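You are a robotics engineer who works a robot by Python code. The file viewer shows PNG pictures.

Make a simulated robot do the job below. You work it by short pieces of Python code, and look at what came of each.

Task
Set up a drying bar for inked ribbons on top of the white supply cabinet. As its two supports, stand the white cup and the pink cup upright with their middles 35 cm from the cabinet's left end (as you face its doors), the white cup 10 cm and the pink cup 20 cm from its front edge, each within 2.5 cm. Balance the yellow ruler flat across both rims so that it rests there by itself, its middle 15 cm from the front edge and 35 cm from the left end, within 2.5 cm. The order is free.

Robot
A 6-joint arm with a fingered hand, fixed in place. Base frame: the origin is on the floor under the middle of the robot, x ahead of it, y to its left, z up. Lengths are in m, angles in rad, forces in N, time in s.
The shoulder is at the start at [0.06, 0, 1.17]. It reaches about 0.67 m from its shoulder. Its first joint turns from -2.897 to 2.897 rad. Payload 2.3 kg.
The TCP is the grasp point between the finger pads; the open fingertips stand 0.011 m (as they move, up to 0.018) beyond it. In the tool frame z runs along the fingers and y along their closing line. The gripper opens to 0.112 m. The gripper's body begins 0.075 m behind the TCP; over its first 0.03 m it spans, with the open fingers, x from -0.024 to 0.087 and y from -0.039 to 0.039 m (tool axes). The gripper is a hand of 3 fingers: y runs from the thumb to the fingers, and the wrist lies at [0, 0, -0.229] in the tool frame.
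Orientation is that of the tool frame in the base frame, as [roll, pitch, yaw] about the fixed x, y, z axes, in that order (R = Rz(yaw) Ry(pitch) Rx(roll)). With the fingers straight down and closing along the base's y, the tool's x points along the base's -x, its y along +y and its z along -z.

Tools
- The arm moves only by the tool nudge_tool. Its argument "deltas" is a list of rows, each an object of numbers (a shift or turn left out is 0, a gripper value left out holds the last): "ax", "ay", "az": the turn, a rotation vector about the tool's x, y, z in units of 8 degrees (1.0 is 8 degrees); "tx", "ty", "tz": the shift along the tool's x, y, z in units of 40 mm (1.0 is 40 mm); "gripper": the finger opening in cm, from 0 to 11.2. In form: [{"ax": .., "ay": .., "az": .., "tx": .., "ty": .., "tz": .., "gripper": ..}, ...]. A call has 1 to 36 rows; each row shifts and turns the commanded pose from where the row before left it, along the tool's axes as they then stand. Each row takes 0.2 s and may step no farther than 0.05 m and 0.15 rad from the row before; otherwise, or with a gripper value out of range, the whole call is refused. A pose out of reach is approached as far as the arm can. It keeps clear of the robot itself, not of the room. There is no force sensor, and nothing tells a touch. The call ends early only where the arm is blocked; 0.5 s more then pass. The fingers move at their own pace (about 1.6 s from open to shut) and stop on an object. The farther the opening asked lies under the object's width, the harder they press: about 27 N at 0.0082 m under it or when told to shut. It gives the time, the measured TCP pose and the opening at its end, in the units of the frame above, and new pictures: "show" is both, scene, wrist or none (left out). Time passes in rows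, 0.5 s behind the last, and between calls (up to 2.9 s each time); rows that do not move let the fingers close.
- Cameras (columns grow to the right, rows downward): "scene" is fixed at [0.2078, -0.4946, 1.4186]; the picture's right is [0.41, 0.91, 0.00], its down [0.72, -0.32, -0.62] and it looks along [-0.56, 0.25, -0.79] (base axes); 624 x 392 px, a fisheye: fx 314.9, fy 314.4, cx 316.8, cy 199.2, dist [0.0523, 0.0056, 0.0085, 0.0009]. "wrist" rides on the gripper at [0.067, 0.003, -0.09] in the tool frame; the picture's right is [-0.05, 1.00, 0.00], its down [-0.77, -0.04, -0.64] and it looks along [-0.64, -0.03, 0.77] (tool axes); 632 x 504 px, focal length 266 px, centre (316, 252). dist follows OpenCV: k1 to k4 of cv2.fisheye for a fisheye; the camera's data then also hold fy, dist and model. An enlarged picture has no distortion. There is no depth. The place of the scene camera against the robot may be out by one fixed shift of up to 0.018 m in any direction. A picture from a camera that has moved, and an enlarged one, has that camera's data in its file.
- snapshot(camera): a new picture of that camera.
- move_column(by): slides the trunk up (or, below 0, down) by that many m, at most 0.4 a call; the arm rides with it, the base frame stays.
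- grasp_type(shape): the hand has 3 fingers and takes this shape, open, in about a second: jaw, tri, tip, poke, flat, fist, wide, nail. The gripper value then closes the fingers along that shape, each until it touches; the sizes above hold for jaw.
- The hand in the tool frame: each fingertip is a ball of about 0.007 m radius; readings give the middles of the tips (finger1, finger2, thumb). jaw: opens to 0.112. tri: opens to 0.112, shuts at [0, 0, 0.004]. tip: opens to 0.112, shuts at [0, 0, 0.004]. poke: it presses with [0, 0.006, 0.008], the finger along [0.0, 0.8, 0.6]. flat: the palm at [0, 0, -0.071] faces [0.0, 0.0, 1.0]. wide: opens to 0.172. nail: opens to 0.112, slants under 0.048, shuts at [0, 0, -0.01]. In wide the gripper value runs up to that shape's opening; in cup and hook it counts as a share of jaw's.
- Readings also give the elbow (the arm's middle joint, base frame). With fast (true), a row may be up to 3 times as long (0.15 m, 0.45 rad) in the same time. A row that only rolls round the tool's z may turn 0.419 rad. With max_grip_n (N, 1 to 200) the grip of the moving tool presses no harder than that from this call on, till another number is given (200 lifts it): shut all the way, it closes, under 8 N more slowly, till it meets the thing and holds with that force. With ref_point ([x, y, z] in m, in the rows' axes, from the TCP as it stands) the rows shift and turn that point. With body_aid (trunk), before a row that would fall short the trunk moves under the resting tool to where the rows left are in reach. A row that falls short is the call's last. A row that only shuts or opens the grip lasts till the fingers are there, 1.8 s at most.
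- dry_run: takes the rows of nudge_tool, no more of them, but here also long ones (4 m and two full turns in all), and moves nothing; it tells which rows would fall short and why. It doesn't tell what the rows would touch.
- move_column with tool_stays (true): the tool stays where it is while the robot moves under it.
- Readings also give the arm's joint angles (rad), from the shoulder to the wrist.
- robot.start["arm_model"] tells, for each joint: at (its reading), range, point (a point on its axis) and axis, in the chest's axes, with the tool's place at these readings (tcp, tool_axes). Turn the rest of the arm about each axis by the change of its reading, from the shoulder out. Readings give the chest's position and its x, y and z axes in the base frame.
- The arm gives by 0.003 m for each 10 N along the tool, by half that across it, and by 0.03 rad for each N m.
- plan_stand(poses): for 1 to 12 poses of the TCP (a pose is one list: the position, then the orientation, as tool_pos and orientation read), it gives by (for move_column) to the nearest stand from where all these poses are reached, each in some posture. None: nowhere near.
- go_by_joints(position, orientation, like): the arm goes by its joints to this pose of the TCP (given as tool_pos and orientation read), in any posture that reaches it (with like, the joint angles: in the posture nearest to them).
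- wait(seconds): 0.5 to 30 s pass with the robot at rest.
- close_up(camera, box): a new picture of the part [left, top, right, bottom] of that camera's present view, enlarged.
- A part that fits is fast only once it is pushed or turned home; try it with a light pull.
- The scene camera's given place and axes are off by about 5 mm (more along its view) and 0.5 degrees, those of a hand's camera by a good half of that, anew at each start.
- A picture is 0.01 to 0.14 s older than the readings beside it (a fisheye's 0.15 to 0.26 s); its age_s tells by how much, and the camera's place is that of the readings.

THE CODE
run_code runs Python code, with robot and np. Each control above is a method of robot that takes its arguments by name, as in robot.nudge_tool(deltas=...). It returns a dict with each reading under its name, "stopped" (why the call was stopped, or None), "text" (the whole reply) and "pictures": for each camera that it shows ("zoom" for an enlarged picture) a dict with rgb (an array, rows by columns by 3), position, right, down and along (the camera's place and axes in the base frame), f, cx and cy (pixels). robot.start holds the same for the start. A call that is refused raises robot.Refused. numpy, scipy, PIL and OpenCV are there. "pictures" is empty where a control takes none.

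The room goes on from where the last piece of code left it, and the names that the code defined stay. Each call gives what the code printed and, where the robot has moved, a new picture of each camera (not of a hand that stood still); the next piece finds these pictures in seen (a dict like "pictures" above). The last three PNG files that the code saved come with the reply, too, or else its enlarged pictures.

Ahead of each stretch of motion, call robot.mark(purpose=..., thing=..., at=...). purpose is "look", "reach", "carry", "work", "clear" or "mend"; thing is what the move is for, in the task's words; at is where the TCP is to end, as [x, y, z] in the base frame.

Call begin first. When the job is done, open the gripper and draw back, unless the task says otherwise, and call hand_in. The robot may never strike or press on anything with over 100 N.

Request:
begin()

```text
The code runs in /workdir/runs/start0.
clock: 0.0
tool_pos: [0.3154, -0.1644, 1.1517]
orientation: [3.141, 0.002, 3.14]
finger_gap: 0.112
shape: jaw
fingertips: [[0.0103, 0.0617, 0.0047], [-0.0105, 0.0624, 0.0043], [-0.0001, -0.0628, 0.0032]]
joint angles: [0.574, 0.278, 0.0, 1.445, -0.518, 1.703, -2.663]
elbow: [0.1383, -0.0476, 1.3836]
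trunk travel left (down, up): [-0.525, 0.065]
chest position: [-0.0014, 0.0001, 1.1698]
chest axes: [[1.0, -0.0002, 0.0006], [0.0002, 1.0, -0.0006], [-0.0006, 0.0006, 1.0]]
at 0 s; pictures: scene, wrist
```

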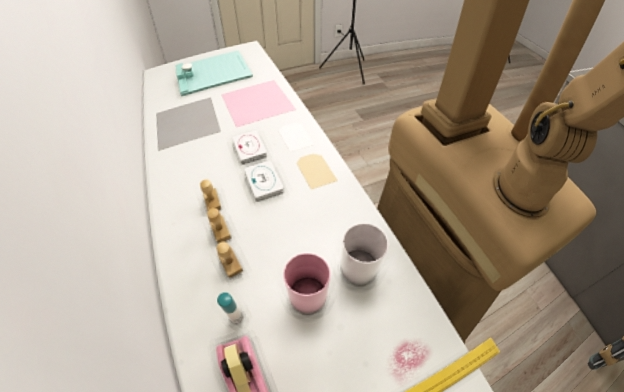

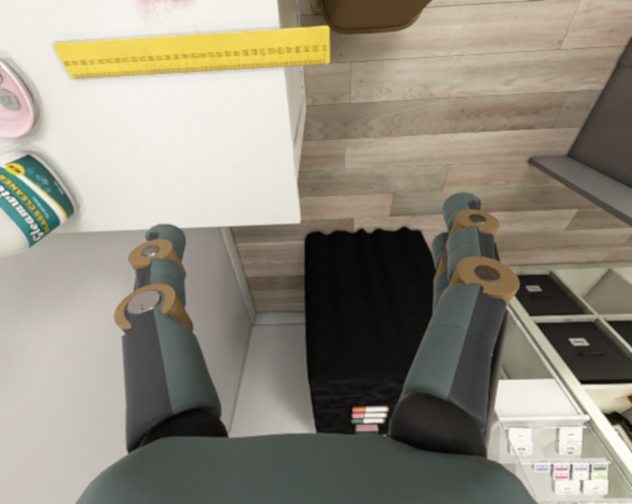

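```python
import pprint
s=robot.start
for k,v in s.items():
    if k!='pictures': print(k, v)
for c,p in s['pictures'].items():
    print(c,{k:(v if k!='rgb' else v.shape) for k,v in p.items()})
from PIL import Image
for c,p in s['pictures'].items():
    im=Image.fromarray(p['rgb']); im.resize((im.width*2,im.height*2),Image.LANCZOS).save(f'{c}0.png')
```

```text
stopped None
text clock: 0.0
tool_pos: [0.3154, -0.1644, 1.1517]
orientation: [3.141, 0.002, 3.14]
finger_gap: 0.112
shape: jaw
fingertips: [[0.0103, 0.0617, 0.0047], [-0.0105, 0.0624, 0.0043], [-0.0001, -0.0628, 0.0032]]
joint angles: [0.574, 0.278, 0.0, 1.445, -0.518, 1.703, -2.663]
elbow: [0.1383, -0.0476, 1.3836]
trunk travel left (down, up): [-0.525, 0.065]
chest position: [-0.0014, 0.0001, 1.1698]
chest axes: [[1.0, -0.0002, 0.0006], [0.0002, 1.0, -0.0006], [-0.0006, 0.0006, 1.0]]
clock 0.0
tool_pos [0.3154, -0.1644, 1.1517]
orientation [3.141, 0.002, 3.14]
finger_gap 0.112
shape jaw
fingertips [[0.0103, 0.0617, 0.0047], [-0.0105, 0.0624, 0.0043], [-0.0001, -0.0628, 0.0032]]
joint angles [0.574, 0.278, 0.0, 1.445, -0.518, 1.703, -2.663]
elbow [0.1383, -0.0476, 1.3836]
trunk travel left (down, up) [-0.525, 0.065]
chest position [-0.0014, 0.0001, 1.1698]
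chest axes [[1.0, -0.0002, 0.0006], [0.0002, 1.0, -0.0006], [-0.0006, 0.0006, 1.0]]
arm_model {'at': [0.57456, 0.27663, 0.0, 1.44443, -0.51836, 1.70431, -2.66337], 'range': [[-2.86234, 2.86234], [-1.46608, 2.05949], [0.0, 0.0], [0.03491, 2.56563], [-2.86234, 2.86234], [-2.86234, 2.86234], [-3.00197, 3.00197]], 'point': [[0.0606, -0.0007, -0.1412], [0.0607, -0.0007, 0.0001], [0.0765, -0.011, 0.0661], [0.1376, -0.0505, 0.2119], [0.1974, -0.0893, 0.2314], [0.3166, -0.1664, 0.2098], [0.3167, -0.1664, 0.1398]], 'axis': [[-0.0006, 0.0006, -1.0], [0.5434, 0.8395, 0.0002], [0.0, 0.0, 0.0], [0.5434, 0.8395, 0.0002], [0.8299, -0.5372, -0.1505], [0.7697, 0.3979, -0.4992], [0.0006, 0.0012, -1.0]], 'slides': [False, False, False, False, False, False, False], 'tcp': [0.3168, -0.1662, -0.019], 'tool_axes': [[-1.0, 0.0016, -0.0006], [0.0016, 1.0, 0.0012], [0.0006, 0.0012, -1.0]]}
scene {'position': array([ 0.2078, -0.4946,  1.4186]), 'right': array([0.4074, 0.9132, 0.    ]), 'down': array([ 0.7183, -0.3204, -0.6175]), 'along': array([-0.564 ,  0.2516, -0.7865]), 'f': 314.9, 'cx': 316.8, 'cy': 199.2, 'fy': 314.4, 'dist': array([0.0523, 0.0056, 0.0085, 0.0009]), 'model': 'fisheye', 'age_s': 0.232, 'rgb': (392, 624, 3)}
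wrist {'position': array([ 0.2482, -0.1623,  1.2418]), 'right': array([4.910e-02, 9.988e-01, 1.000e-04]), 'down': array([ 0.7693, -0.0379,  0.6377]), 'along': array([ 0.637 , -0.0313, -0.7702]), 'f': 265.6, 'cx': 316.0, 'cy': 252.0, 'age_s': 0.018, 'rgb': (504, 632, 3)}
at 0 s; pictures: scene0.png, wrist0.png
```

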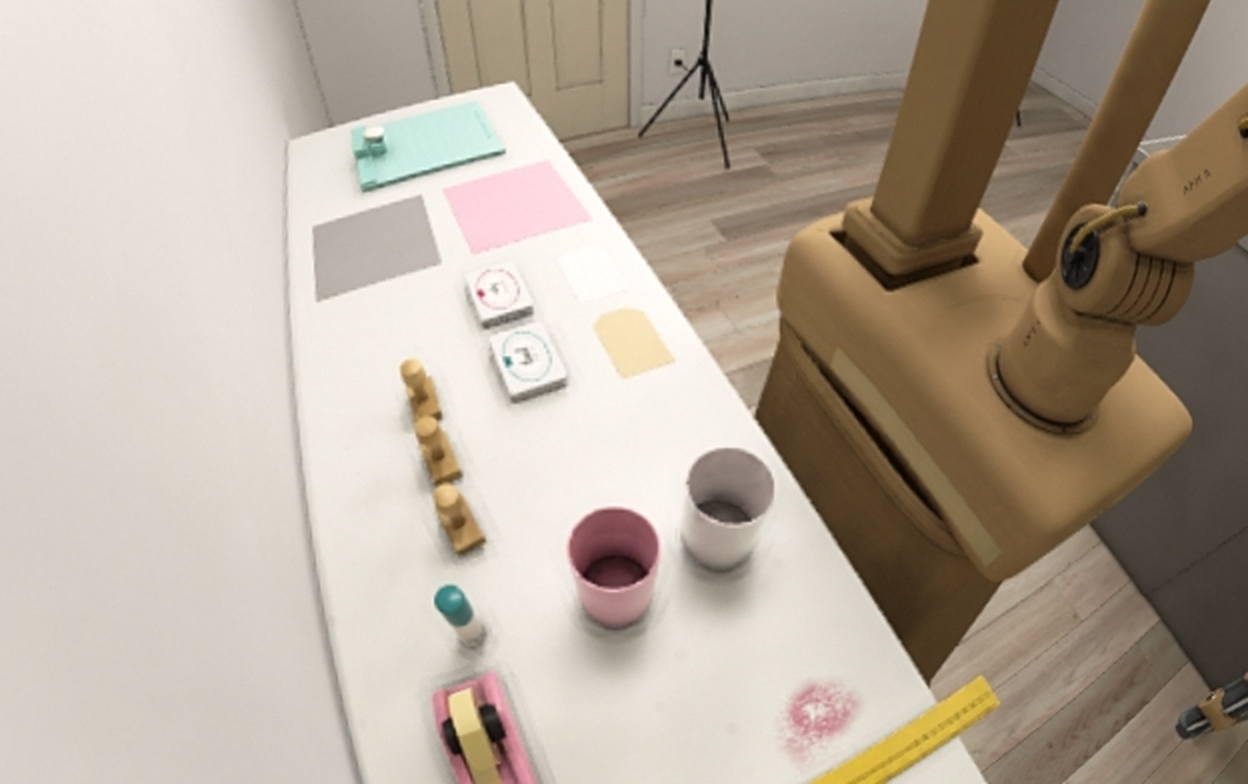

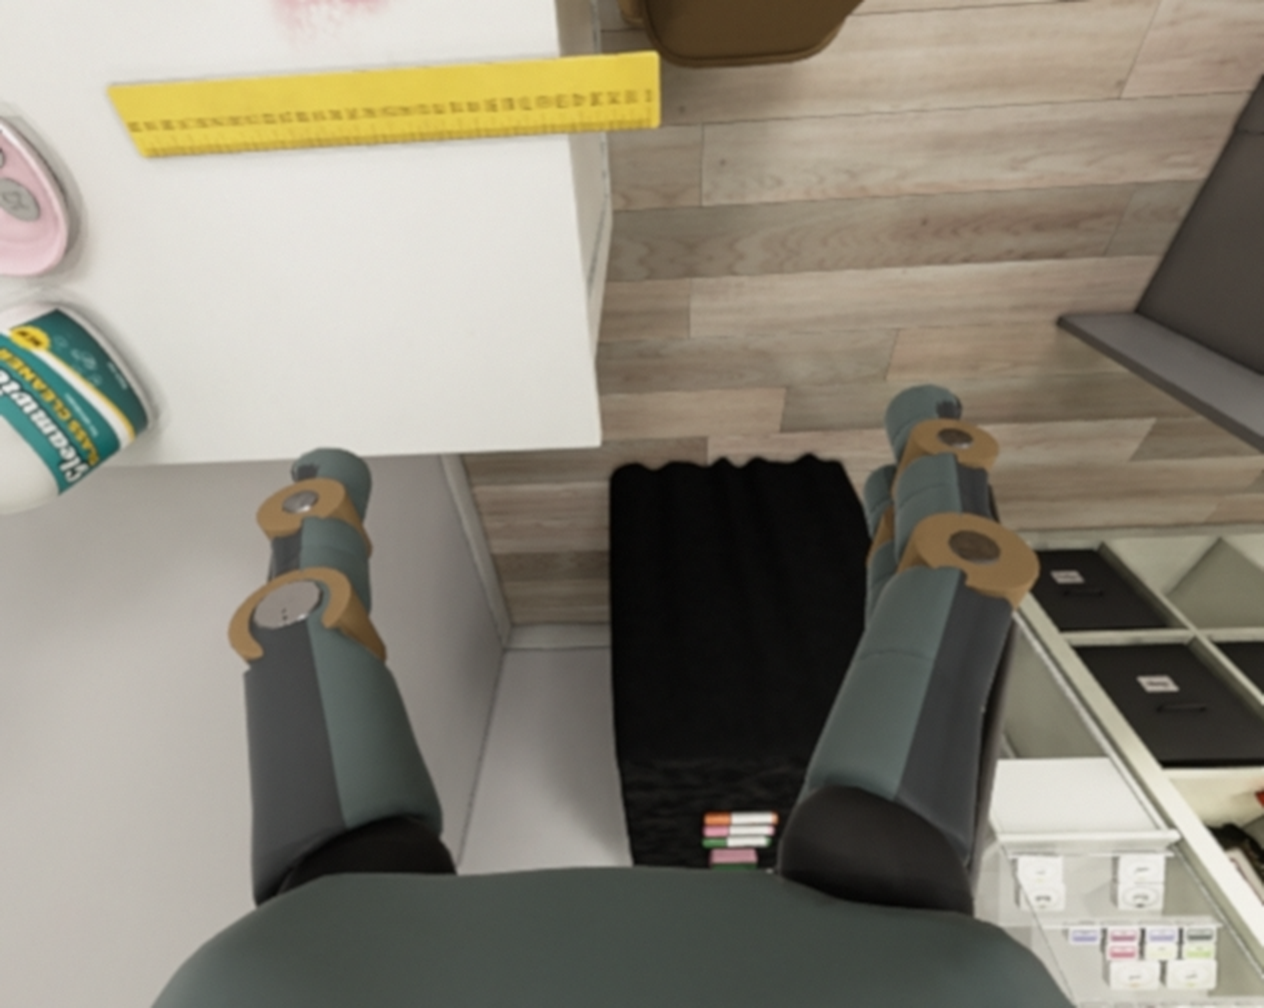

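```python
P={}
def cu(name,cam,box):
    r=robot.close_up(camera=cam,box=box)
    p=r['pictures']['zoom']; P[name]=p
    Image.fromarray(p['rgb']).save(name+'.png')
    print(name,{k:(v if k!='rgb' else v.shape) for k,v in p.items()})
    return p
cu('s_cups','scene',[270,210,410,325])
cu('s_ruler','scene',[380,310,520,392])
cu('w_ruler','wrist',[230,0,370,110])
```

```text
s_cups {'position': array([ 0.2078, -0.4946,  1.4186]), 'right': array([0.4074, 0.9132, 0.    ]), 'down': array([ 0.7183, -0.3204, -0.6175]), 'along': array([-0.564 ,  0.2516, -0.7865]), 'f': 1313.9, 'cx': 205.9, 'cy': 6.6, 'age_s': 0.232, 'rgb': (624, 624, 3)}
s_ruler {'position': array([ 0.2078, -0.4946,  1.4186]), 'right': array([0.4074, 0.9132, 0.    ]), 'down': array([ 0.7183, -0.3204, -0.6175]), 'along': array([-0.564 ,  0.2516, -0.7865]), 'f': 1009.2, 'cx': -212.5, 'cy': -272.1, 'age_s': 0.232, 'rgb': (624, 624, 3)}
w_ruler {'position': array([ 0.2482, -0.1623,  1.2418]), 'right': array([4.910e-02, 9.988e-01, 1.000e-04]), 'down': array([ 0.7693, -0.0379,  0.6377]), 'along': array([ 0.637 , -0.0313, -0.7702]), 'f': 1198.9, 'cx': 388.2, 'cy': 1137.6, 'age_s': 0.018, 'rgb': (504, 632, 3)}
at 0 s; pictures: s_cups.png, s_ruler.png, w_ruler.png
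```

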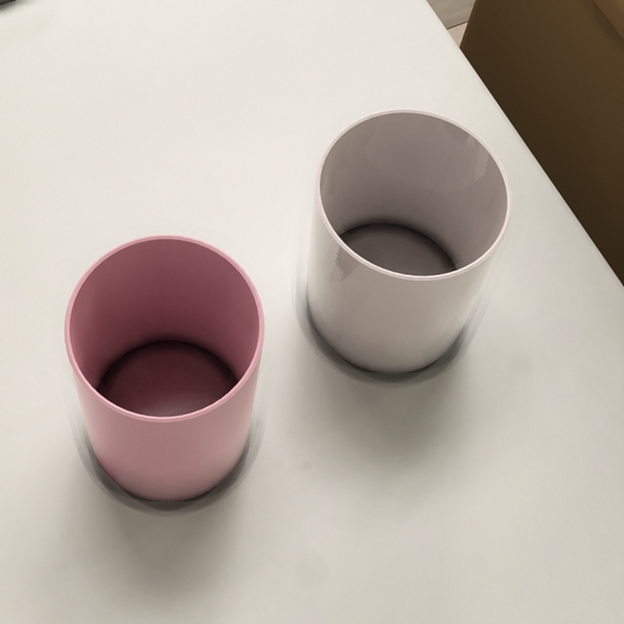

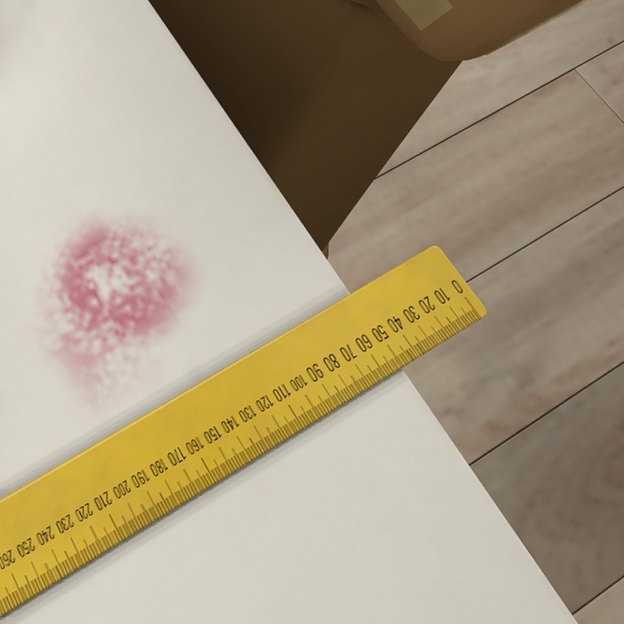

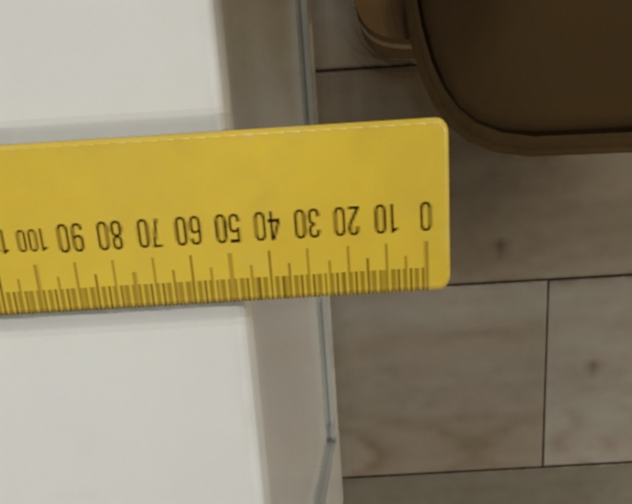

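```python
cu('w_ruler2','wrist',[40,0,180,110])
cu('w_corner','wrist',[200,130,340,240])
cu('w_ruler3','wrist',[130,0,270,110])
```

```text
w_ruler2 {'position': array([ 0.2482, -0.1623,  1.2418]), 'right': array([4.910e-02, 9.988e-01, 1.000e-04]), 'down': array([ 0.7693, -0.0379,  0.6377]), 'along': array([ 0.637 , -0.0313, -0.7702]), 'f': 1198.9, 'cx': 1245.9, 'cy': 1137.6, 'age_s': 0.018, 'rgb': (504, 632, 3)}
w_corner {'position': array([ 0.2482, -0.1623,  1.2418]), 'right': array([4.910e-02, 9.988e-01, 1.000e-04]), 'down': array([ 0.7693, -0.0379,  0.6377]), 'along': array([ 0.637 , -0.0313, -0.7702]), 'f': 1198.9, 'cx': 523.7, 'cy': 554.5, 'age_s': 0.018, 'rgb': (504, 632, 3)}
w_ruler3 {'position': array([ 0.2482, -0.1623,  1.2418]), 'right': array([4.910e-02, 9.988e-01, 1.000e-04]), 'down': array([ 0.7693, -0.0379,  0.6377]), 'along': array([ 0.637 , -0.0313, -0.7702]), 'f': 1198.9, 'cx': 839.7, 'cy': 1137.6, 'age_s': 0.018, 'rgb': (504, 632, 3)}
at 0 s; pictures: w_ruler2.png, w_corner.png, w_ruler3.png
```

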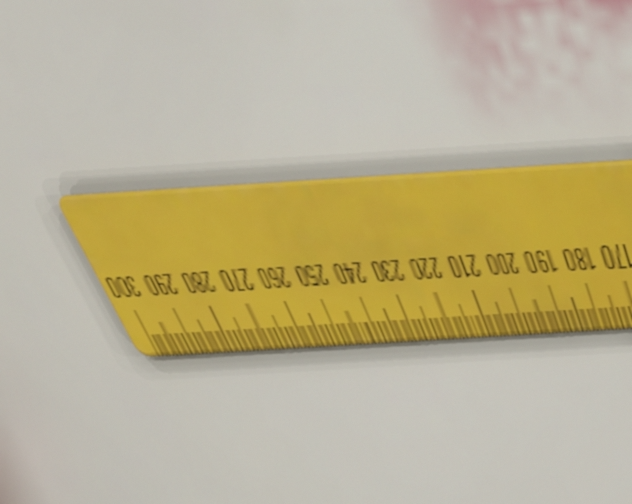

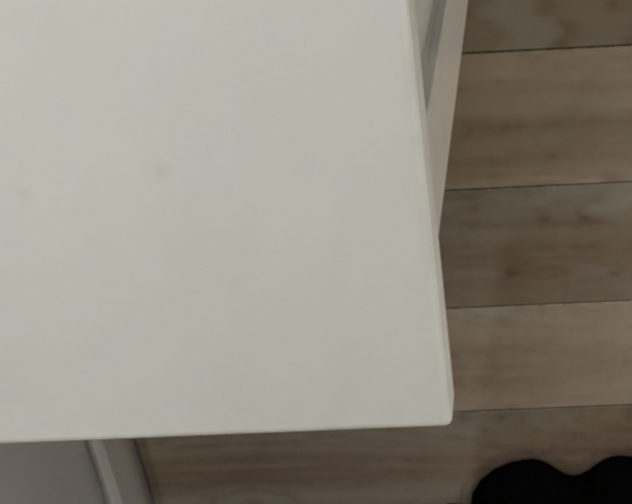

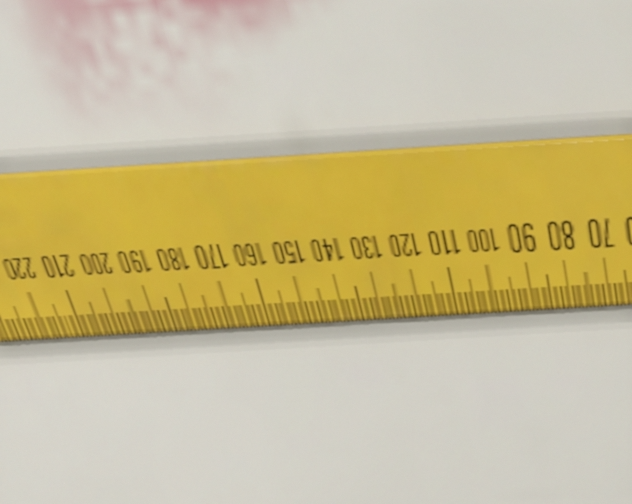

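```python
import cv2
P['scene0']=s['pictures']['scene']; P['wrist0']=s['pictures']['wrist']
def ray(p,u,v):
    if isinstance(p,str): p=P[p]
    if p.get('model')=='fisheye':
        K=np.array([[p['f'],0,p['cx']],[0,p['fy'],p['cy']],[0,0,1]])
        x,y=cv2.fisheye.undistortPoints(np.array([[[u,v]]],float),K,np.array(p['dist']))[0,0]
    else:
        x=(u-p['cx'])/p['f']; y=(v-p['cy'])/p['f']
    d=np.array(p['right'])*x+np.array(p['down'])*y+np.array(p['along'])
    return np.array(p['position']),d/np.linalg.norm(d)
def onz(p,u,v,z):
    o,d=ray(p,u,v); return o+d*(z-o[2])/d[2]
def tri(*obs):
    A=np.zeros((3,3));b=np.zeros(3);rs=[ray(*o) for o in obs]
    for o,d in rs:
        M=np.eye(3)-np.outer(d,d);A+=M;b+=M@o
    x=np.linalg.solve(A,b)
    return x,[np.linalg.norm(np.cross(x-o,d)) for o,d in rs]
def proj(p,X):
    if isinstance(p,str): p=P[p]
    X=np.atleast_2d(X)-p['position']
    c=np.stack([X@p['right'],X@p['down'],X@p['along']],1)
    if p.get('model')=='fisheye':
        K=np.array([[p['f'],0,p['cx']],[0,p['fy'],p['cy']],[0,0,1]])
        return cv2.fisheye.projectPoints(c[None],np.zeros(3),np.zeros(3),K,np.array(p['dist']))[0][0]
    return c[:,:2]/c[:,2:]*p['f']+[p['cx'],p['cy']]
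np.set_printoptions(precision=4,suppress=True)
print(tri(('s_ruler',437,244),('w_ruler',447,117)))
print(tri(('s_ruler',489,316),('w_ruler',450,289)))
print(tri(('s_ruler',347,293),('w_ruler',230,130)))
print(tri(('s_ruler',405,371),('w_ruler',250,303)))
for z in [0.85,0.88,0.9,0.92,0.94]:
    a=onz('w_ruler',427,241,z); b=onz('w_ruler2',135,310,z)
    print(z,a,b,np.linalg.norm(a-b))
    a=onz('s_ruler',465,298,z); b=onz('s_ruler',17,566,z)
    print('   ',a,b,np.linalg.norm(a-b))
```

```text
(array([ 0.2426, -0.1473,  0.8517]), [np.float64(0.001056723620793863), np.float64(0.0010567236207938632)])
(array([ 0.2775, -0.1471,  0.8492]), [np.float64(0.0012497165034667352), np.float64(0.001249716503466701)])
(array([ 0.2418, -0.202 ,  0.8454]), [np.float64(0.0015610012745107121), np.float64(0.0015610012745107017)])
(array([ 0.2782, -0.2012,  0.8474]), [np.float64(0.0011457899202841984), np.float64(0.001145789920284311)])
0.85 [ 0.2681 -0.1531  0.85  ] [ 0.2678 -0.4635  0.85  ] 0.31044089886406023
    [ 0.2655 -0.1522  0.85  ] [ 0.2626 -0.4101  0.85  ] 0.2578666289467154
0.88 [ 0.2666 -0.1538  0.88  ] [ 0.2663 -0.4405  0.88  ] 0.2866705390735503
    [ 0.2625 -0.1703  0.88  ] [ 0.2597 -0.4145  0.88  ] 0.2442612844718624
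0.9 [ 0.2655 -0.1543  0.9   ] [ 0.2653 -0.4251  0.9   ] 0.2708236325465437
    [ 0.2605 -0.1823  0.9   ] [ 0.2578 -0.4175  0.9   ] 0.23519105482196034
0.92 [ 0.2645 -0.1547  0.92  ] [ 0.2643 -0.4097  0.92  ] 0.2549767260195369
    [ 0.2584 -0.1944  0.92  ] [ 0.2558 -0.4205  0.92  ] 0.2261208251720582
0.94 [ 0.2635 -0.1552  0.94  ] [ 0.2633 -0.3943  0.94  ] 0.23912981949253043
    [ 0.2564 -0.2064  0.94  ] [ 0.2539 -0.4234  0.94  ] 0.21705059552215622
at 0 s; pictures: none, as the robot has not moved
```

```python
for z in [0.845,0.86]:
    print('z',z)
    print('corner',onz('w_corner',450,424,z),'end',onz('w_corner',0,441,z),onz('wrist0',60,232,z))
    print('front',onz('w_corner',408,0,z),onz('w_ruler',215,0,z),onz('w_ruler',263,500,z))
    print('front scene',onz('s_ruler',149,0,z),onz('s_ruler',577,622,z),onz('s_cups',427,0,z),onz('s_cups',623,287,z),onz('scene0',257,41,z))
    print('back', onz('scene0',144,70,z),onz('scene0',150,240,z),onz('scene0',180,390,z))
    print('ruler',onz('w_ruler',447,117,z),onz('w_ruler',450,289,z),onz('w_ruler2',59,197,z),onz('w_ruler2',143,356,z))
    print('tape',onz('scene0',218,343,z),onz('scene0',250,336,z),onz('scene0',272,390,z), 'glue',onz('scene0',236,317,z))
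    print('pink thing',onz('wrist0',35,110,z),'bottle',onz('wrist0',77,205,z))
cu('s_white','scene',[330,215,400,295])
cu('s_pink','scene',[272,245,342,325])
```

```text
z 0.845
corner [ 0.5082 -0.2042  0.845 ] end [ 0.5075 -0.384   0.845 ] [ 0.506  -0.6429  0.845 ]
front [ 0.3512 -0.2033  0.845 ] [ 0.2193 -0.2026  0.845 ] [ 0.3279 -0.2036  0.845 ]
front scene [ 0.0727 -0.1983  0.845 ] [ 0.376  -0.2012  0.845 ] [-0.1576 -0.1967  0.845 ] [ 0.032  -0.1991  0.845 ] [-1.1253 -0.1896  0.845 ]
back [-1.141  -0.6968  0.845 ] [-0.2502 -0.7058  0.845 ] [ 0.088 -0.704  0.845]
ruler [ 0.2435 -0.1472  0.845 ] [ 0.2791 -0.147   0.845 ] [ 0.2435 -0.4716  0.845 ] [ 0.2784 -0.4719  0.845 ]
tape [ 0.0276 -0.6111  0.845 ] [ 0.0359 -0.5507  0.845 ] [ 0.1415 -0.5481  0.845 ] glue [-0.0085 -0.5639  0.845 ]
pink thing [ 0.3102 -0.5436  0.845 ] bottle [ 0.4534 -0.5772  0.845 ]
z 0.86
corner [ 0.4984 -0.2026  0.86  ] end [ 0.4977 -0.3756  0.86  ] [ 0.4963 -0.6247  0.86  ]
front [ 0.3473 -0.2018  0.86  ] [ 0.2204 -0.2011  0.86  ] [ 0.3249 -0.202   0.86  ]
front scene [ 0.0763 -0.206   0.86  ] [ 0.3716 -0.2089  0.86  ] [-0.148  -0.2045  0.86  ] [ 0.0366 -0.2068  0.86  ] [-1.0905 -0.1976  0.86  ]
back [-1.1058 -0.6915  0.86  ] [-0.2382 -0.7002  0.86  ] [ 0.0912 -0.6985  0.86  ]
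ruler [ 0.2437 -0.1478  0.86  ] [ 0.2779 -0.1476  0.86  ] [ 0.2436 -0.4599  0.86  ] [ 0.2773 -0.4602  0.86  ]
tape [ 0.0323 -0.6081  0.86  ] [ 0.0404 -0.5492  0.86  ] [ 0.1432 -0.5467  0.86  ] glue [-0.0029 -0.562   0.86  ]
pink thing [ 0.3079 -0.5292  0.86  ] bottle [ 0.4456 -0.5615  0.86  ]
s_white {'position': array([ 0.2078, -0.4946,  1.4186]), 'right': array([0.4074, 0.9132, 0.    ]), 'down': array([ 0.7183, -0.3204, -0.6175]), 'along': array([-0.564 ,  0.2516, -0.7865]), 'f': 2320.0, 'cx': -58.2, 'cy': -117.3, 'age_s': 0.232, 'rgb': (624, 624, 3)}
s_pink {'position': array([ 0.2078, -0.4946,  1.4186]), 'right': array([0.4074, 0.9132, 0.    ]), 'down': array([ 0.7183, -0.3204, -0.6175]), 'along': array([-0.564 ,  0.2516, -0.7865]), 'f': 2271.0, 'cx': 386.4, 'cy': -333.0, 'age_s': 0.232, 'rgb': (624, 624, 3)}
at 0 s; pictures: s_white.png, s_pink.png
```

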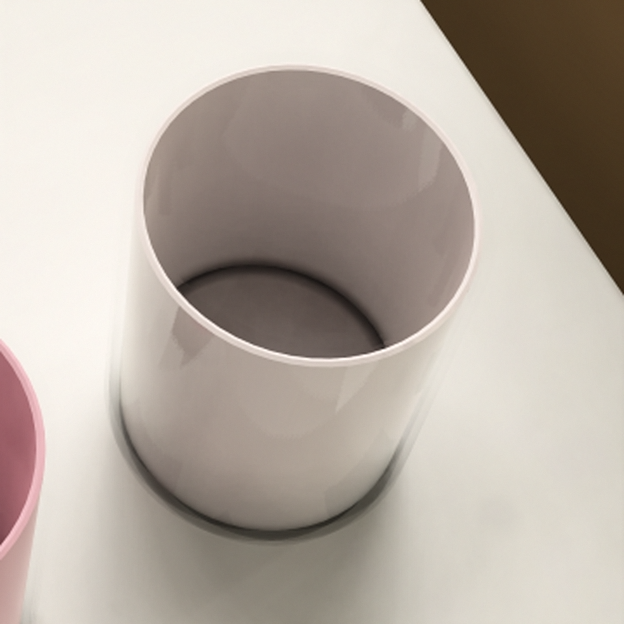

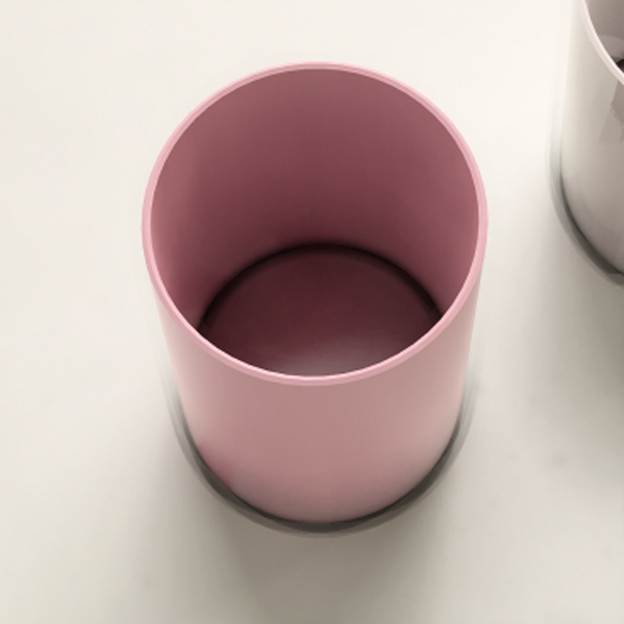

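```python
from scipy.optimize import least_squares
def circ(pts):
    pts=np.array(pts)[:,:2]
    A=np.c_[2*pts,np.ones(len(pts))]; b=(pts**2).sum(1)
    c=np.linalg.lstsq(A,b,rcond=None)[0]; r=np.sqrt(c[2]+c[0]**2+c[1]**2)
    return c[:2],r,np.std(np.linalg.norm(pts-c[:2],axis=1))
wr=[(296,64),(480,232),(325,366),(137,200),(200,85),(420,108),(430,328),(190,312)]
wb=[(122,410),(150,470),(200,512),(270,531),(340,514),(385,474)]
pr=[(315,62),(488,220),(315,385),(142,225),(200,100),(430,98),(440,335),(190,337)]
pb=[(190,435),(220,482),(270,513),(325,523),(385,507),(435,467),(457,425)]
for z in [0.848,0.86]:
  for nm,rp,bp in [('s_white',wr,wb),('s_pink',pr,pb)]:
    print(z,nm,'base',circ([onz(nm,u,v,z) for u,v in bp]))
    for h in [0.08,0.09,0.10,0.11]:
        print('    ',h,circ([onz(nm,u,v,z+h) for u,v in rp]))
```

```text
0.848 s_white base (array([-0.008, -0.305]), np.float64(0.03753395807623586), np.float64(0.00010541196905938032))
     0.08 (array([-0.0169, -0.2974]), np.float64(0.041648938189276584), np.float64(0.00037715895245987746))
     0.09 (array([-0.0123, -0.3014]), np.float64(0.04079999937579796), np.float64(0.00036947124450106925))
     0.1 (array([-0.0077, -0.3055]), np.float64(0.039951060562319216), np.float64(0.0003617835365422315))
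     0.11 (array([-0.0031, -0.3095]), np.float64(0.03910212174884035), np.float64(0.0003540958285834078))
0.848 s_pink base (array([ 0.0037, -0.4215]), np.float64(0.03632686037016562), np.float64(9.219363595838004e-05))
     0.08 (array([-0.0038, -0.4182]), np.float64(0.04005026148560318), np.float64(0.00031131403960374545))
     0.09 (array([ 0.0005, -0.4198]), np.float64(0.03923390882588786), np.float64(0.00030496846195181396))
     0.1 (array([ 0.0048, -0.4213]), np.float64(0.03841755616617532), np.float64(0.00029862288429988697))
     0.11 (array([ 0.0092, -0.4229]), np.float64(0.03760120350645835), np.float64(0.000292277306647945))
0.86 s_white base (array([-0.0035, -0.309 ]), np.float64(0.036744600387987277), np.float64(0.00010319510325369183))
     0.08 (array([-0.0114, -0.3022]), np.float64(0.04063021161310277), np.float64(0.00036793370290930474))
     0.09 (array([-0.0068, -0.3063]), np.float64(0.039781272799622694), np.float64(0.0003602459949504731))
     0.1 (array([-0.0022, -0.3103]), np.float64(0.03893233398614332), np.float64(0.00035255828699164274))
     0.11 (array([ 0.0024, -0.3143]), np.float64(0.03808339517266708), np.float64(0.00034487057903282434))
0.86 s_pink base (array([ 0.008, -0.423]), np.float64(0.03556288854323958), np.float64(9.025475823054982e-05))
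     0.08 (array([ 0.0014, -0.4201]), np.float64(0.03907063829394627), np.float64(0.00030369934642142957))
     0.09 (array([ 0.0057, -0.4217]), np.float64(0.038254285634231784), np.float64(0.0002973537687694988))
     0.1 (array([ 0.01  , -0.4232]), np.float64(0.03743793297451647), np.float64(0.00029100819111755195))
     0.11 (array([ 0.0143, -0.4248]), np.float64(0.036621580314802164), np.float64(0.0002846626134656429))
at 0 s; pictures: none, as the robot has not moved
```

```python
from scipy.spatial.transform import Rotation as Rot, Slerp
from scipy.interpolate import CubicSpline, PchipInterpolator
def Rof(o): return Rot.from_euler('xyz',o)
def down(yaw): return Rof([np.pi,0,yaw])
state={'p':np.array(s['tool_pos']),'R':Rof(s['orientation'])}
def rows_from(poses,p0=None,R0=None,grips=None):
    p=state['p'] if p0 is None else p0; R=state['R'] if R0 is None else R0
    rows=[]
    for i,(q,Q) in enumerate(poses):
        t=R.inv().apply(q-p)/0.04; a=(R.inv()*Q).as_rotvec()/np.radians(8)
        r=dict(tx=t[0],ty=t[1],tz=t[2],ax=a[0],ay=a[1],az=a[2]); r={k:float(v) for k,v in r.items()}
        if grips is not None and grips[i] is not None: r['gripper']=float(grips[i])
        rows.append(r); p,R=q,Q
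    return rows
def path(wps,R1=None,step=0.035,astep=0.13,blend=0.03,p0=None,R0=None,rot_end=1.0,n=None):
    """polyline with rounded corners, eased at both ends"""
    p0=state['p'] if p0 is None else np.array(p0,float); R0=state['R'] if R0 is None else R0
    R1=R0 if R1 is None else R1
    pts=[p0]+[np.array(w,float) for w in wps]; dense=[pts[0]]
    for i in range(1,len(pts)-1):
        a,b,c=pts[i-1:i+2]; la=np.linalg.norm(b-a); lc=np.linalg.norm(c-b)
        A=b+(a-b)/la*min(blend,la*(0.5 if i>1 else 0.8)); C=b+(c-b)/lc*min(blend,lc*(0.5 if i<len(pts)-2 else 0.8))
        for t in np.linspace(0,1,15): dense.append((1-t)**2*A+2*t*(1-t)*b+t*t*C)
    dense.append(pts[-1]); dense=np.array(dense)
    sl=np.r_[0,np.cumsum(np.linalg.norm(np.diff(dense,axis=0),axis=1))]; L=sl[-1]
    ang=(R0.inv()*R1).magnitude()
    if n is None: n=int(np.ceil(max(L/step,ang/astep/rot_end,1)))+2
    w=np.minimum(1,np.minimum(np.arange(n)+0.7,n-np.arange(n)-0.3)/2.2); u=np.cumsum(w)/w.sum()
    S=Slerp([0,1],Rot.concatenate([R0,R1]))
    return [(np.array([np.interp(x*L,sl,dense[:,k]) for k in range(3)]),S(min(1,x/rot_end))) for x in u]
log=[]
def run(poses,grips=None,show='none',**kw):
    rows=rows_from(poses,grips=grips)
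    if show!='none': kw['show']=show
    r=robot.nudge_tool(deltas=rows,**kw); log.append(r)
    state['p'],state['R']=poses[-1]
    e=np.array(r['tool_pos'])-state['p']; ea=(Rof(r['orientation'])*state['R'].inv()).as_rotvec()
    print('t',r['clock'],'pos',r['tool_pos'],'ori',r['orientation'],'gap',r['finger_gap'],'stopped',r['stopped'],'err',e,ea)
    print('  joints',r['joint angles'],'chest',r['chest position'],'tips',r['fingertips'])
    return r
def dry(poses): 
    r=robot.dry_run(deltas=rows_from(poses)); print(r['text']); return r
for z in [0.93,0.96,0.99,1.02]:
    print(z,onz('scene0',497,290,z),onz('scene0',596,212,z),onz('scene0',392,125,z),onz('scene0',522,200,z))
Y=down(np.pi/2)
test=[(-0.006,-0.307,1.03),(-0.006,-0.307,0.92),(0.152,-0.303,0.94),(0.152,-0.303,1.0),(0.006,-0.422,1.0),(0.006,-0.422,0.92),(0.152,-0.403,0.92),(0.152,-0.403,1.0),(0.26,-0.305,1.0),(0.26,-0.305,0.86),(0.26,-0.305,1.0),(0.152,-0.353,0.96)]
dry([(np.array(t),Y) for t in test])
```

```text
0.93 [ 0.1753 -0.1297  0.93  ] [0.1701 0.2653 0.93  ] [-0.2828 -0.0683  0.93  ] [0.0464 0.0797 0.93  ]
0.96 [ 0.1773 -0.1521  0.96  ] [0.1724 0.2186 0.96  ] [-0.2527 -0.0945  0.96  ] [0.0563 0.0444 0.96  ]
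0.99 [ 0.1793 -0.1745  0.99  ] [0.1747 0.172  0.99  ] [-0.2226 -0.1206  0.99  ] [0.0662 0.0092 0.99  ]
1.02 [ 0.1813 -0.197   1.02  ] [0.177  0.1253 1.02  ] [-0.1924 -0.1468  1.02  ] [ 0.0761 -0.0261  1.02  ]
every row is in reach
fingertips at the last pose, as now bent (base frame): [[0.214, -0.344, 0.955], [0.214, -0.364, 0.955], [0.089, -0.354, 0.956]]
at 0 s; pictures: scene, wrist
```

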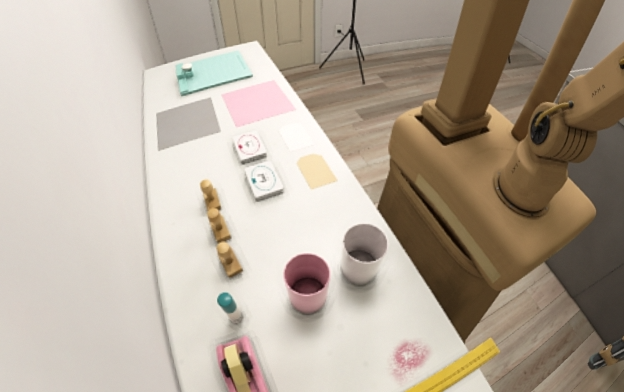

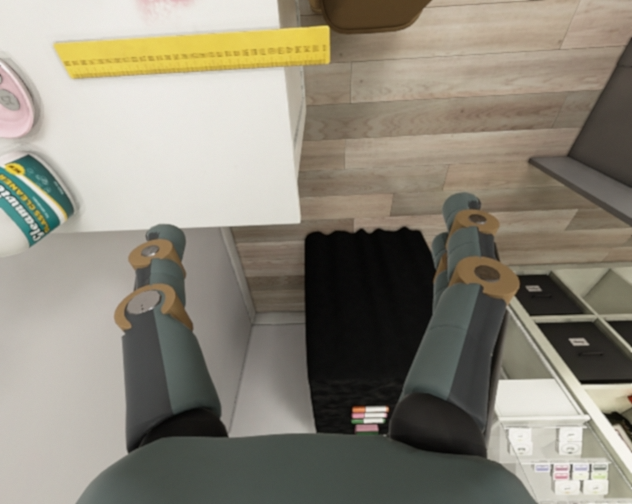

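```python
robot.mark(purpose='reach',thing='white cup',at=[-0.006,-0.307,0.92])
r=run(path([(0.17,-0.255,1.095)],down(np.radians(137))),show='wrist')
P['w1']=r['pictures']['wrist']
im=Image.fromarray(P['w1']['rgb']); im.resize((im.width*2,im.height*2),Image.LANCZOS).save('w1.png')
```

```text
t 2.6 pos [0.1703, -0.2564, 1.0945] ori [-3.14, 0.004, 2.392] gap 0.112 stopped None err [ 0.0003 -0.0014 -0.0005] [-0.0039 -0.0018  0.0009]
  joints [1.157, 0.208, 0.0, 1.812, -0.37, 1.321, -2.351] chest [-0.0018, -0.0002, 1.1698] tips [[0.0103, 0.0617, 0.0047], [-0.0105, 0.0624, 0.0043], [-0.0001, -0.0628, 0.0032]]
at 3 s; pictures: scene, wrist, w1.png
```

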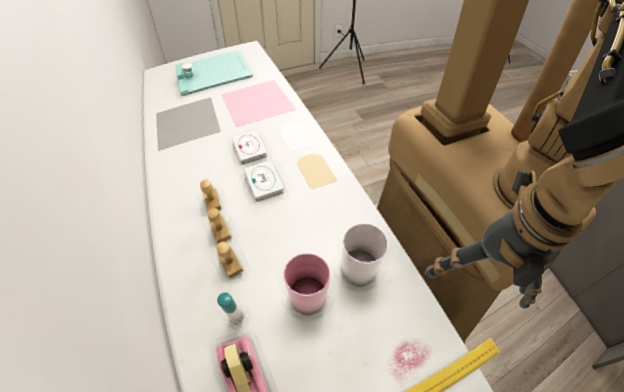

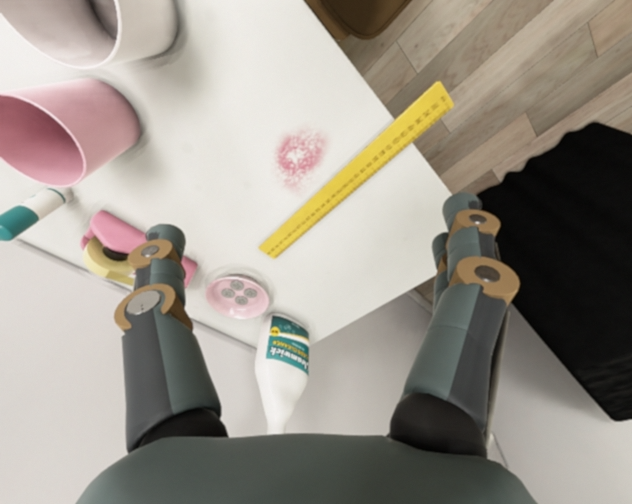

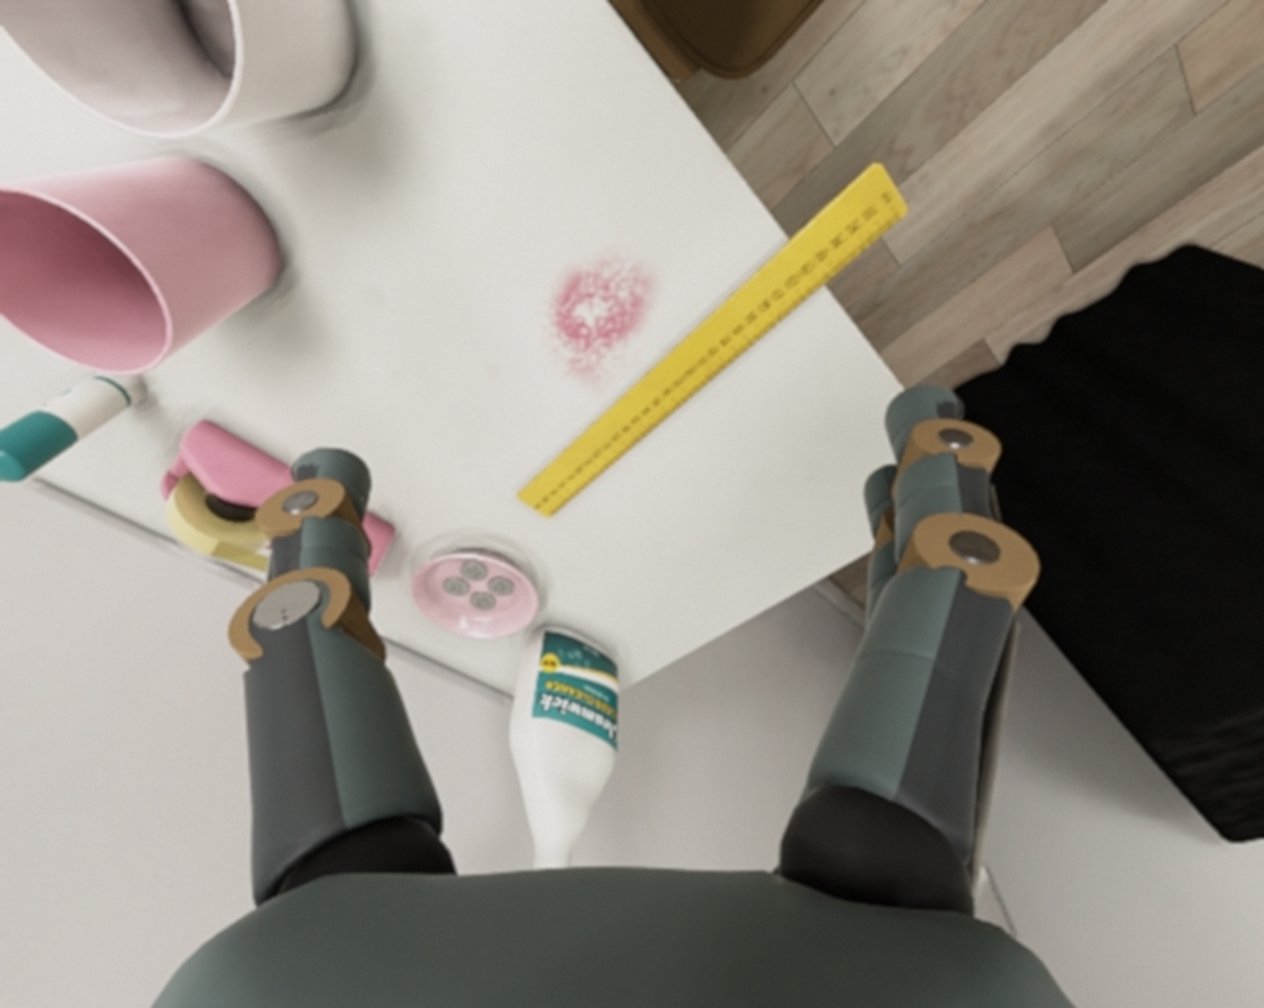

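```python
cu('w1_r0','wrist',[370,65,480,153])
cu('w1_r1','wrist',[240,190,350,278])
cu('w1_end','wrist',[300,250,450,370])
```

```text
w1_r0 {'position': array([ 0.125 , -0.2094,  1.1861]), 'right': array([0.7157, 0.6984, 0.0001]), 'down': array([ 0.5381, -0.5517,  0.6371]), 'along': array([ 0.4451, -0.4559, -0.7707]), 'f': 1521.1, 'cx': -308.3, 'cy': 1071.0, 'age_s': 0.022, 'rgb': (504, 632, 3)}
w1_r1 {'position': array([ 0.125 , -0.2094,  1.1861]), 'right': array([0.7157, 0.6984, 0.0001]), 'down': array([ 0.5381, -0.5517,  0.6371]), 'along': array([ 0.4451, -0.4559, -0.7707]), 'f': 1521.1, 'cx': 436.3, 'cy': 355.1, 'age_s': 0.022, 'rgb': (504, 632, 3)}
w1_end {'position': array([ 0.125 , -0.2094,  1.1861]), 'right': array([0.7157, 0.6984, 0.0001]), 'down': array([ 0.5381, -0.5517,  0.6371]), 'along': array([ 0.4451, -0.4559, -0.7707]), 'f': 1115.5, 'cx': 68.2, 'cy': 8.4, 'age_s': 0.022, 'rgb': (504, 632, 3)}
at 3 s; pictures: w1_r0.png, w1_r1.png, w1_end.png
```

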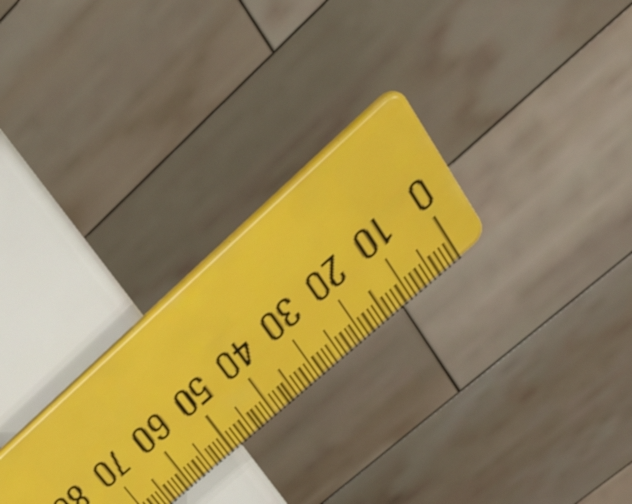

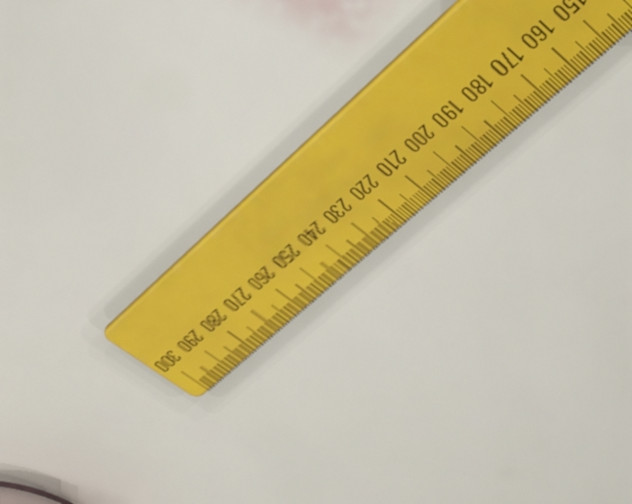

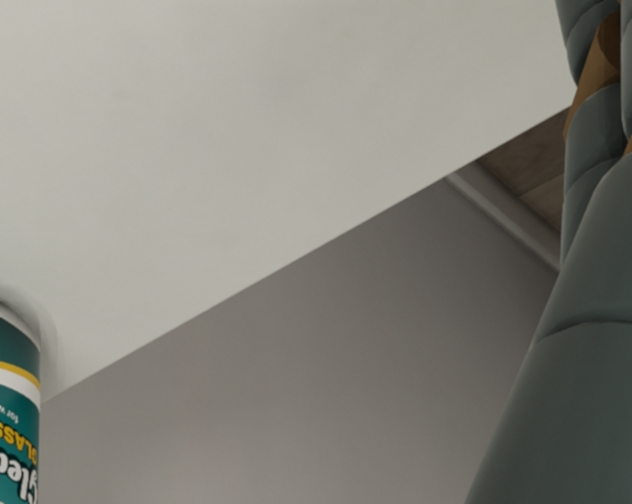

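```python
a=tri(('w_ruler',427,241),('w1_r0',435,217)); b=tri(('w_ruler2',135,310),('w1_r1',183,372))
print(a,b,np.linalg.norm(a[0]-b[0]))
for z in [0.85,0.855,0.86,0.865]:
    a=onz('w1_r0',435,217,z); b=onz('w1_r1',183,372,z); print(z,a,b,np.linalg.norm(a-b))
    print('  end',onz('w1_end',43,403,z),onz('w1_end',568,106,z),'vs',onz('w_corner',0,441,z),'front',onz('w1_r0',0,130,z),onz('w1_r0',286,503,z),onz('w1',305,0,z))
    print('  pink base',circ([onz('w1',u/2,v/2,z) for u,v in [(205,162),(240,185),(265,215),(279,250),(278,275)]]))
```

```text
(array([ 0.2675, -0.1531,  0.8599]), [np.float64(0.00017079146163456353), np.float64(0.00017079146163449097)]) (array([ 0.2674, -0.4573,  0.8584]), [np.float64(0.00020776197382614225), np.float64(0.00020776197382608292)]) 0.3041602289638413
0.85 [ 0.2718 -0.1513  0.85  ] [ 0.2711 -0.4639  0.85  ] 0.31266283348316004
  end [ 0.5067 -0.6204  0.85  ] [ 0.5071 -0.2993  0.85  ] vs [ 0.5042 -0.3812  0.85  ] front [ 0.1992 -0.2016  0.85  ] [ 0.2996 -0.2017  0.85  ] [ 0.1018 -0.2     0.85  ]
  pink base (array([ 0.002 , -0.4342]), np.float64(0.03851650606657542), np.float64(3.633048067956202e-05))
0.855 [ 0.2696 -0.1521  0.855 ] [ 0.2689 -0.4602  0.855 ] 0.308011497073116
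  end [ 0.501  -0.6143  0.855 ] [ 0.5015 -0.298   0.855 ] vs [ 0.5009 -0.3784  0.855 ] front [ 0.1981 -0.2017  0.855 ] [ 0.297  -0.2019  0.855 ] [ 0.1021 -0.2001  0.855 ]
  pink base (array([ 0.0038, -0.4308]), np.float64(0.03794351430717823), np.float64(3.579000938115375e-05))
0.86 [ 0.2674 -0.153   0.86  ] [ 0.2667 -0.4564  0.86  ] 0.3033601606630719
  end [ 0.4953 -0.6082  0.86  ] [ 0.4958 -0.2966  0.86  ] vs [ 0.4977 -0.3756  0.86  ] front [ 0.197  -0.2019  0.86  ] [ 0.2944 -0.202   0.86  ] [ 0.1025 -0.2002  0.86  ]
  pink base (array([ 0.0056, -0.4275]), np.float64(0.03737052254778133), np.float64(3.524953808272633e-05))
0.865 [ 0.2652 -0.1539  0.865 ] [ 0.2646 -0.4526  0.865 ] 0.2987088242530279
  end [ 0.4896 -0.602   0.865 ] [ 0.4901 -0.2953  0.865 ] vs [ 0.4944 -0.3728  0.865 ] front [ 0.1959 -0.202   0.865 ] [ 0.2918 -0.2021  0.865 ] [ 0.1028 -0.2004  0.865 ]
  pink base (array([ 0.0075, -0.4242]), np.float64(0.03679753078838548), np.float64(3.470906678431916e-05))
at 3 s; pictures: none, as the robot has not moved
```

```python
r=run(path([(0.04,-0.300,1.03),(-0.003,-0.305,1.0)],Y,rot_end=0.9),show='wrist')
P['w2']=r['pictures']['wrist']
def big(name,k=2):
    im=Image.fromarray(P[name]['rgb']); im.resize((im.width*k,im.height*k),Image.LANCZOS).save(name+'.png')
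big('w2')
```

```text
t 5.1 pos [-0.0026, -0.3062, 0.9993] ori [3.137, -0.003, 1.576] gap 0.112 stopped None err [ 0.0004 -0.0012 -0.0007] [ 0.003  -0.0046  0.0052]
  joints [1.768, 0.524, 0.0, 1.813, -0.25, 0.946, -2.025] chest [-0.0011, -0.0002, 1.1698] tips [[0.0103, 0.0617, 0.0047], [-0.0105, 0.0624, 0.0043], [-0.0001, -0.0628, 0.0032]]
at 5 s; pictures: scene, wrist, w2.png
```

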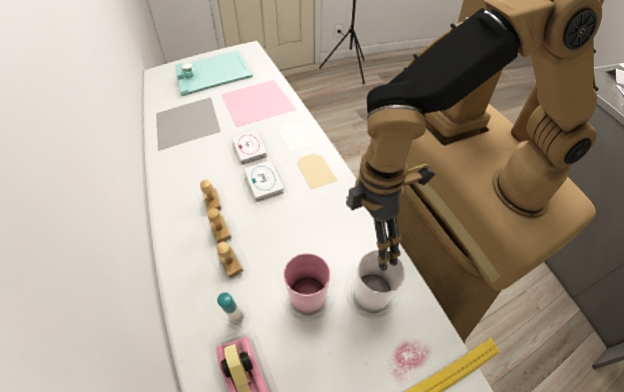

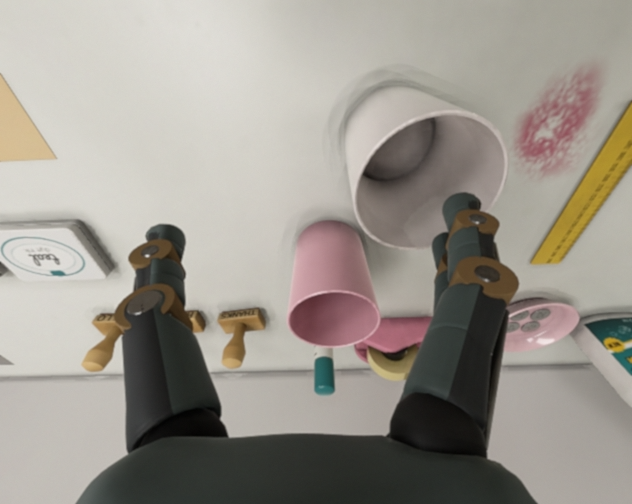

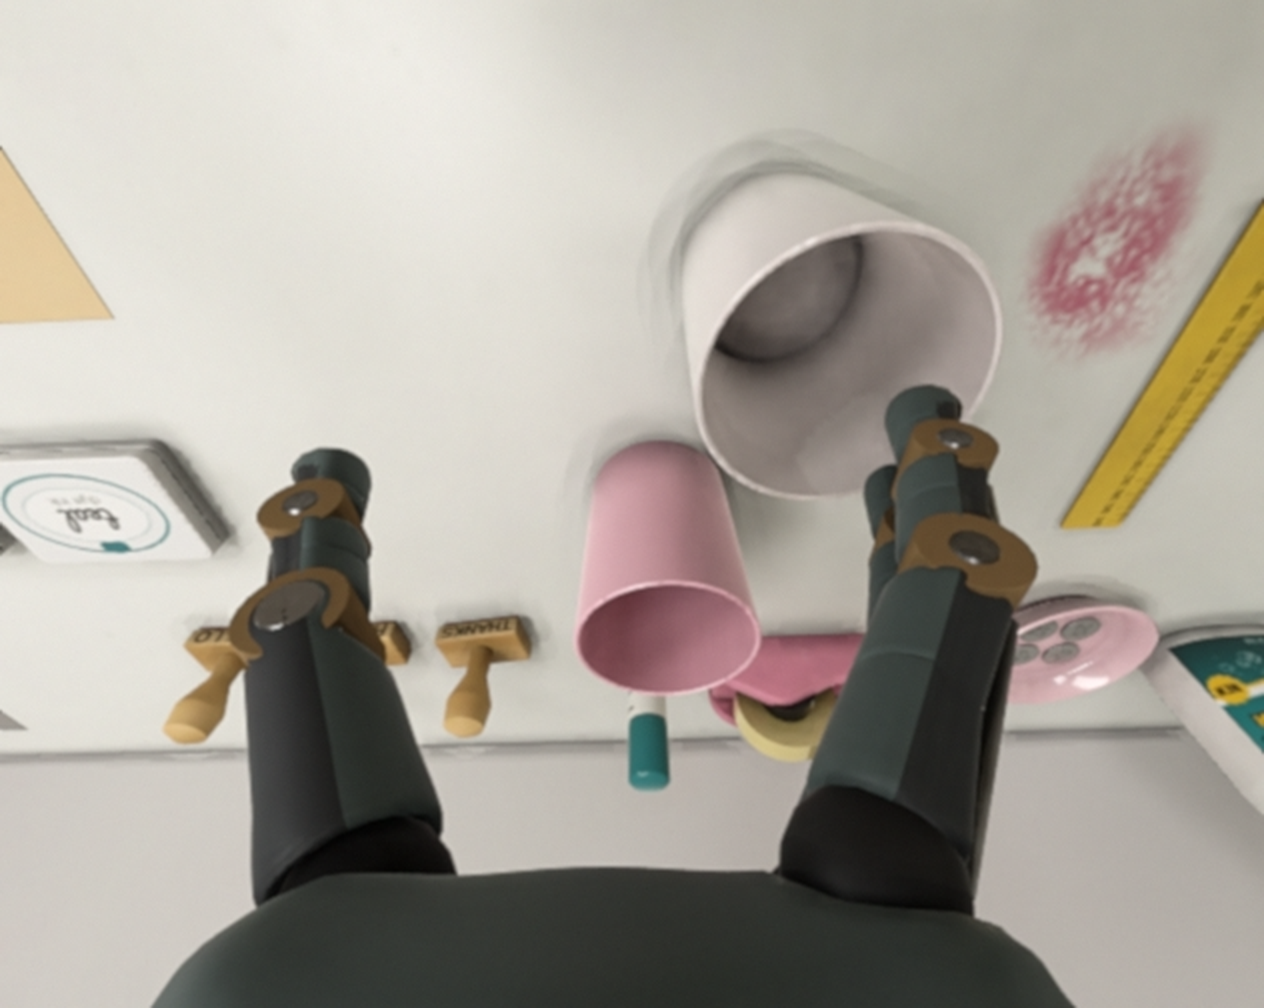

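```python
cu('s_white2','scene',[340,235,420,320])
cu('w2_white','wrist',[325,60,525,260])
cu('w2_pink','wrist',[265,210,405,360])
```

```text
s_white2 {'position': array([ 0.2078, -0.4946,  1.4186]), 'right': array([0.4074, 0.9132, 0.    ]), 'down': array([ 0.7183, -0.3204, -0.6175]), 'along': array([-0.564 ,  0.2516, -0.7865]), 'f': 2084.6, 'cx': -133.4, 'cy': -238.6, 'age_s': 0.234, 'rgb': (624, 624, 3)}
w2_white {'position': array([ 0.0003, -0.2396,  1.0919]), 'right': array([ 0.9991, -0.0433,  0.0011]), 'down': array([-0.0343, -0.7743,  0.6318]), 'along': array([-0.0265, -0.6312, -0.7751]), 'f': 669.3, 'cx': 41.3, 'cy': 483.8, 'age_s': 0.02, 'rgb': (504, 632, 3)}
w2_pink {'position': array([ 0.0003, -0.2396,  1.0919]), 'right': array([ 0.9991, -0.0433,  0.0011]), 'down': array([-0.0343, -0.7743,  0.6318]), 'along': array([-0.0265, -0.6312, -0.7751]), 'f': 892.4, 'cx': 252.2, 'cy': 141.1, 'age_s': 0.02, 'rgb': (504, 632, 3)}
at 5 s; pictures: s_white2.png, w2_white.png, w2_pink.png
```

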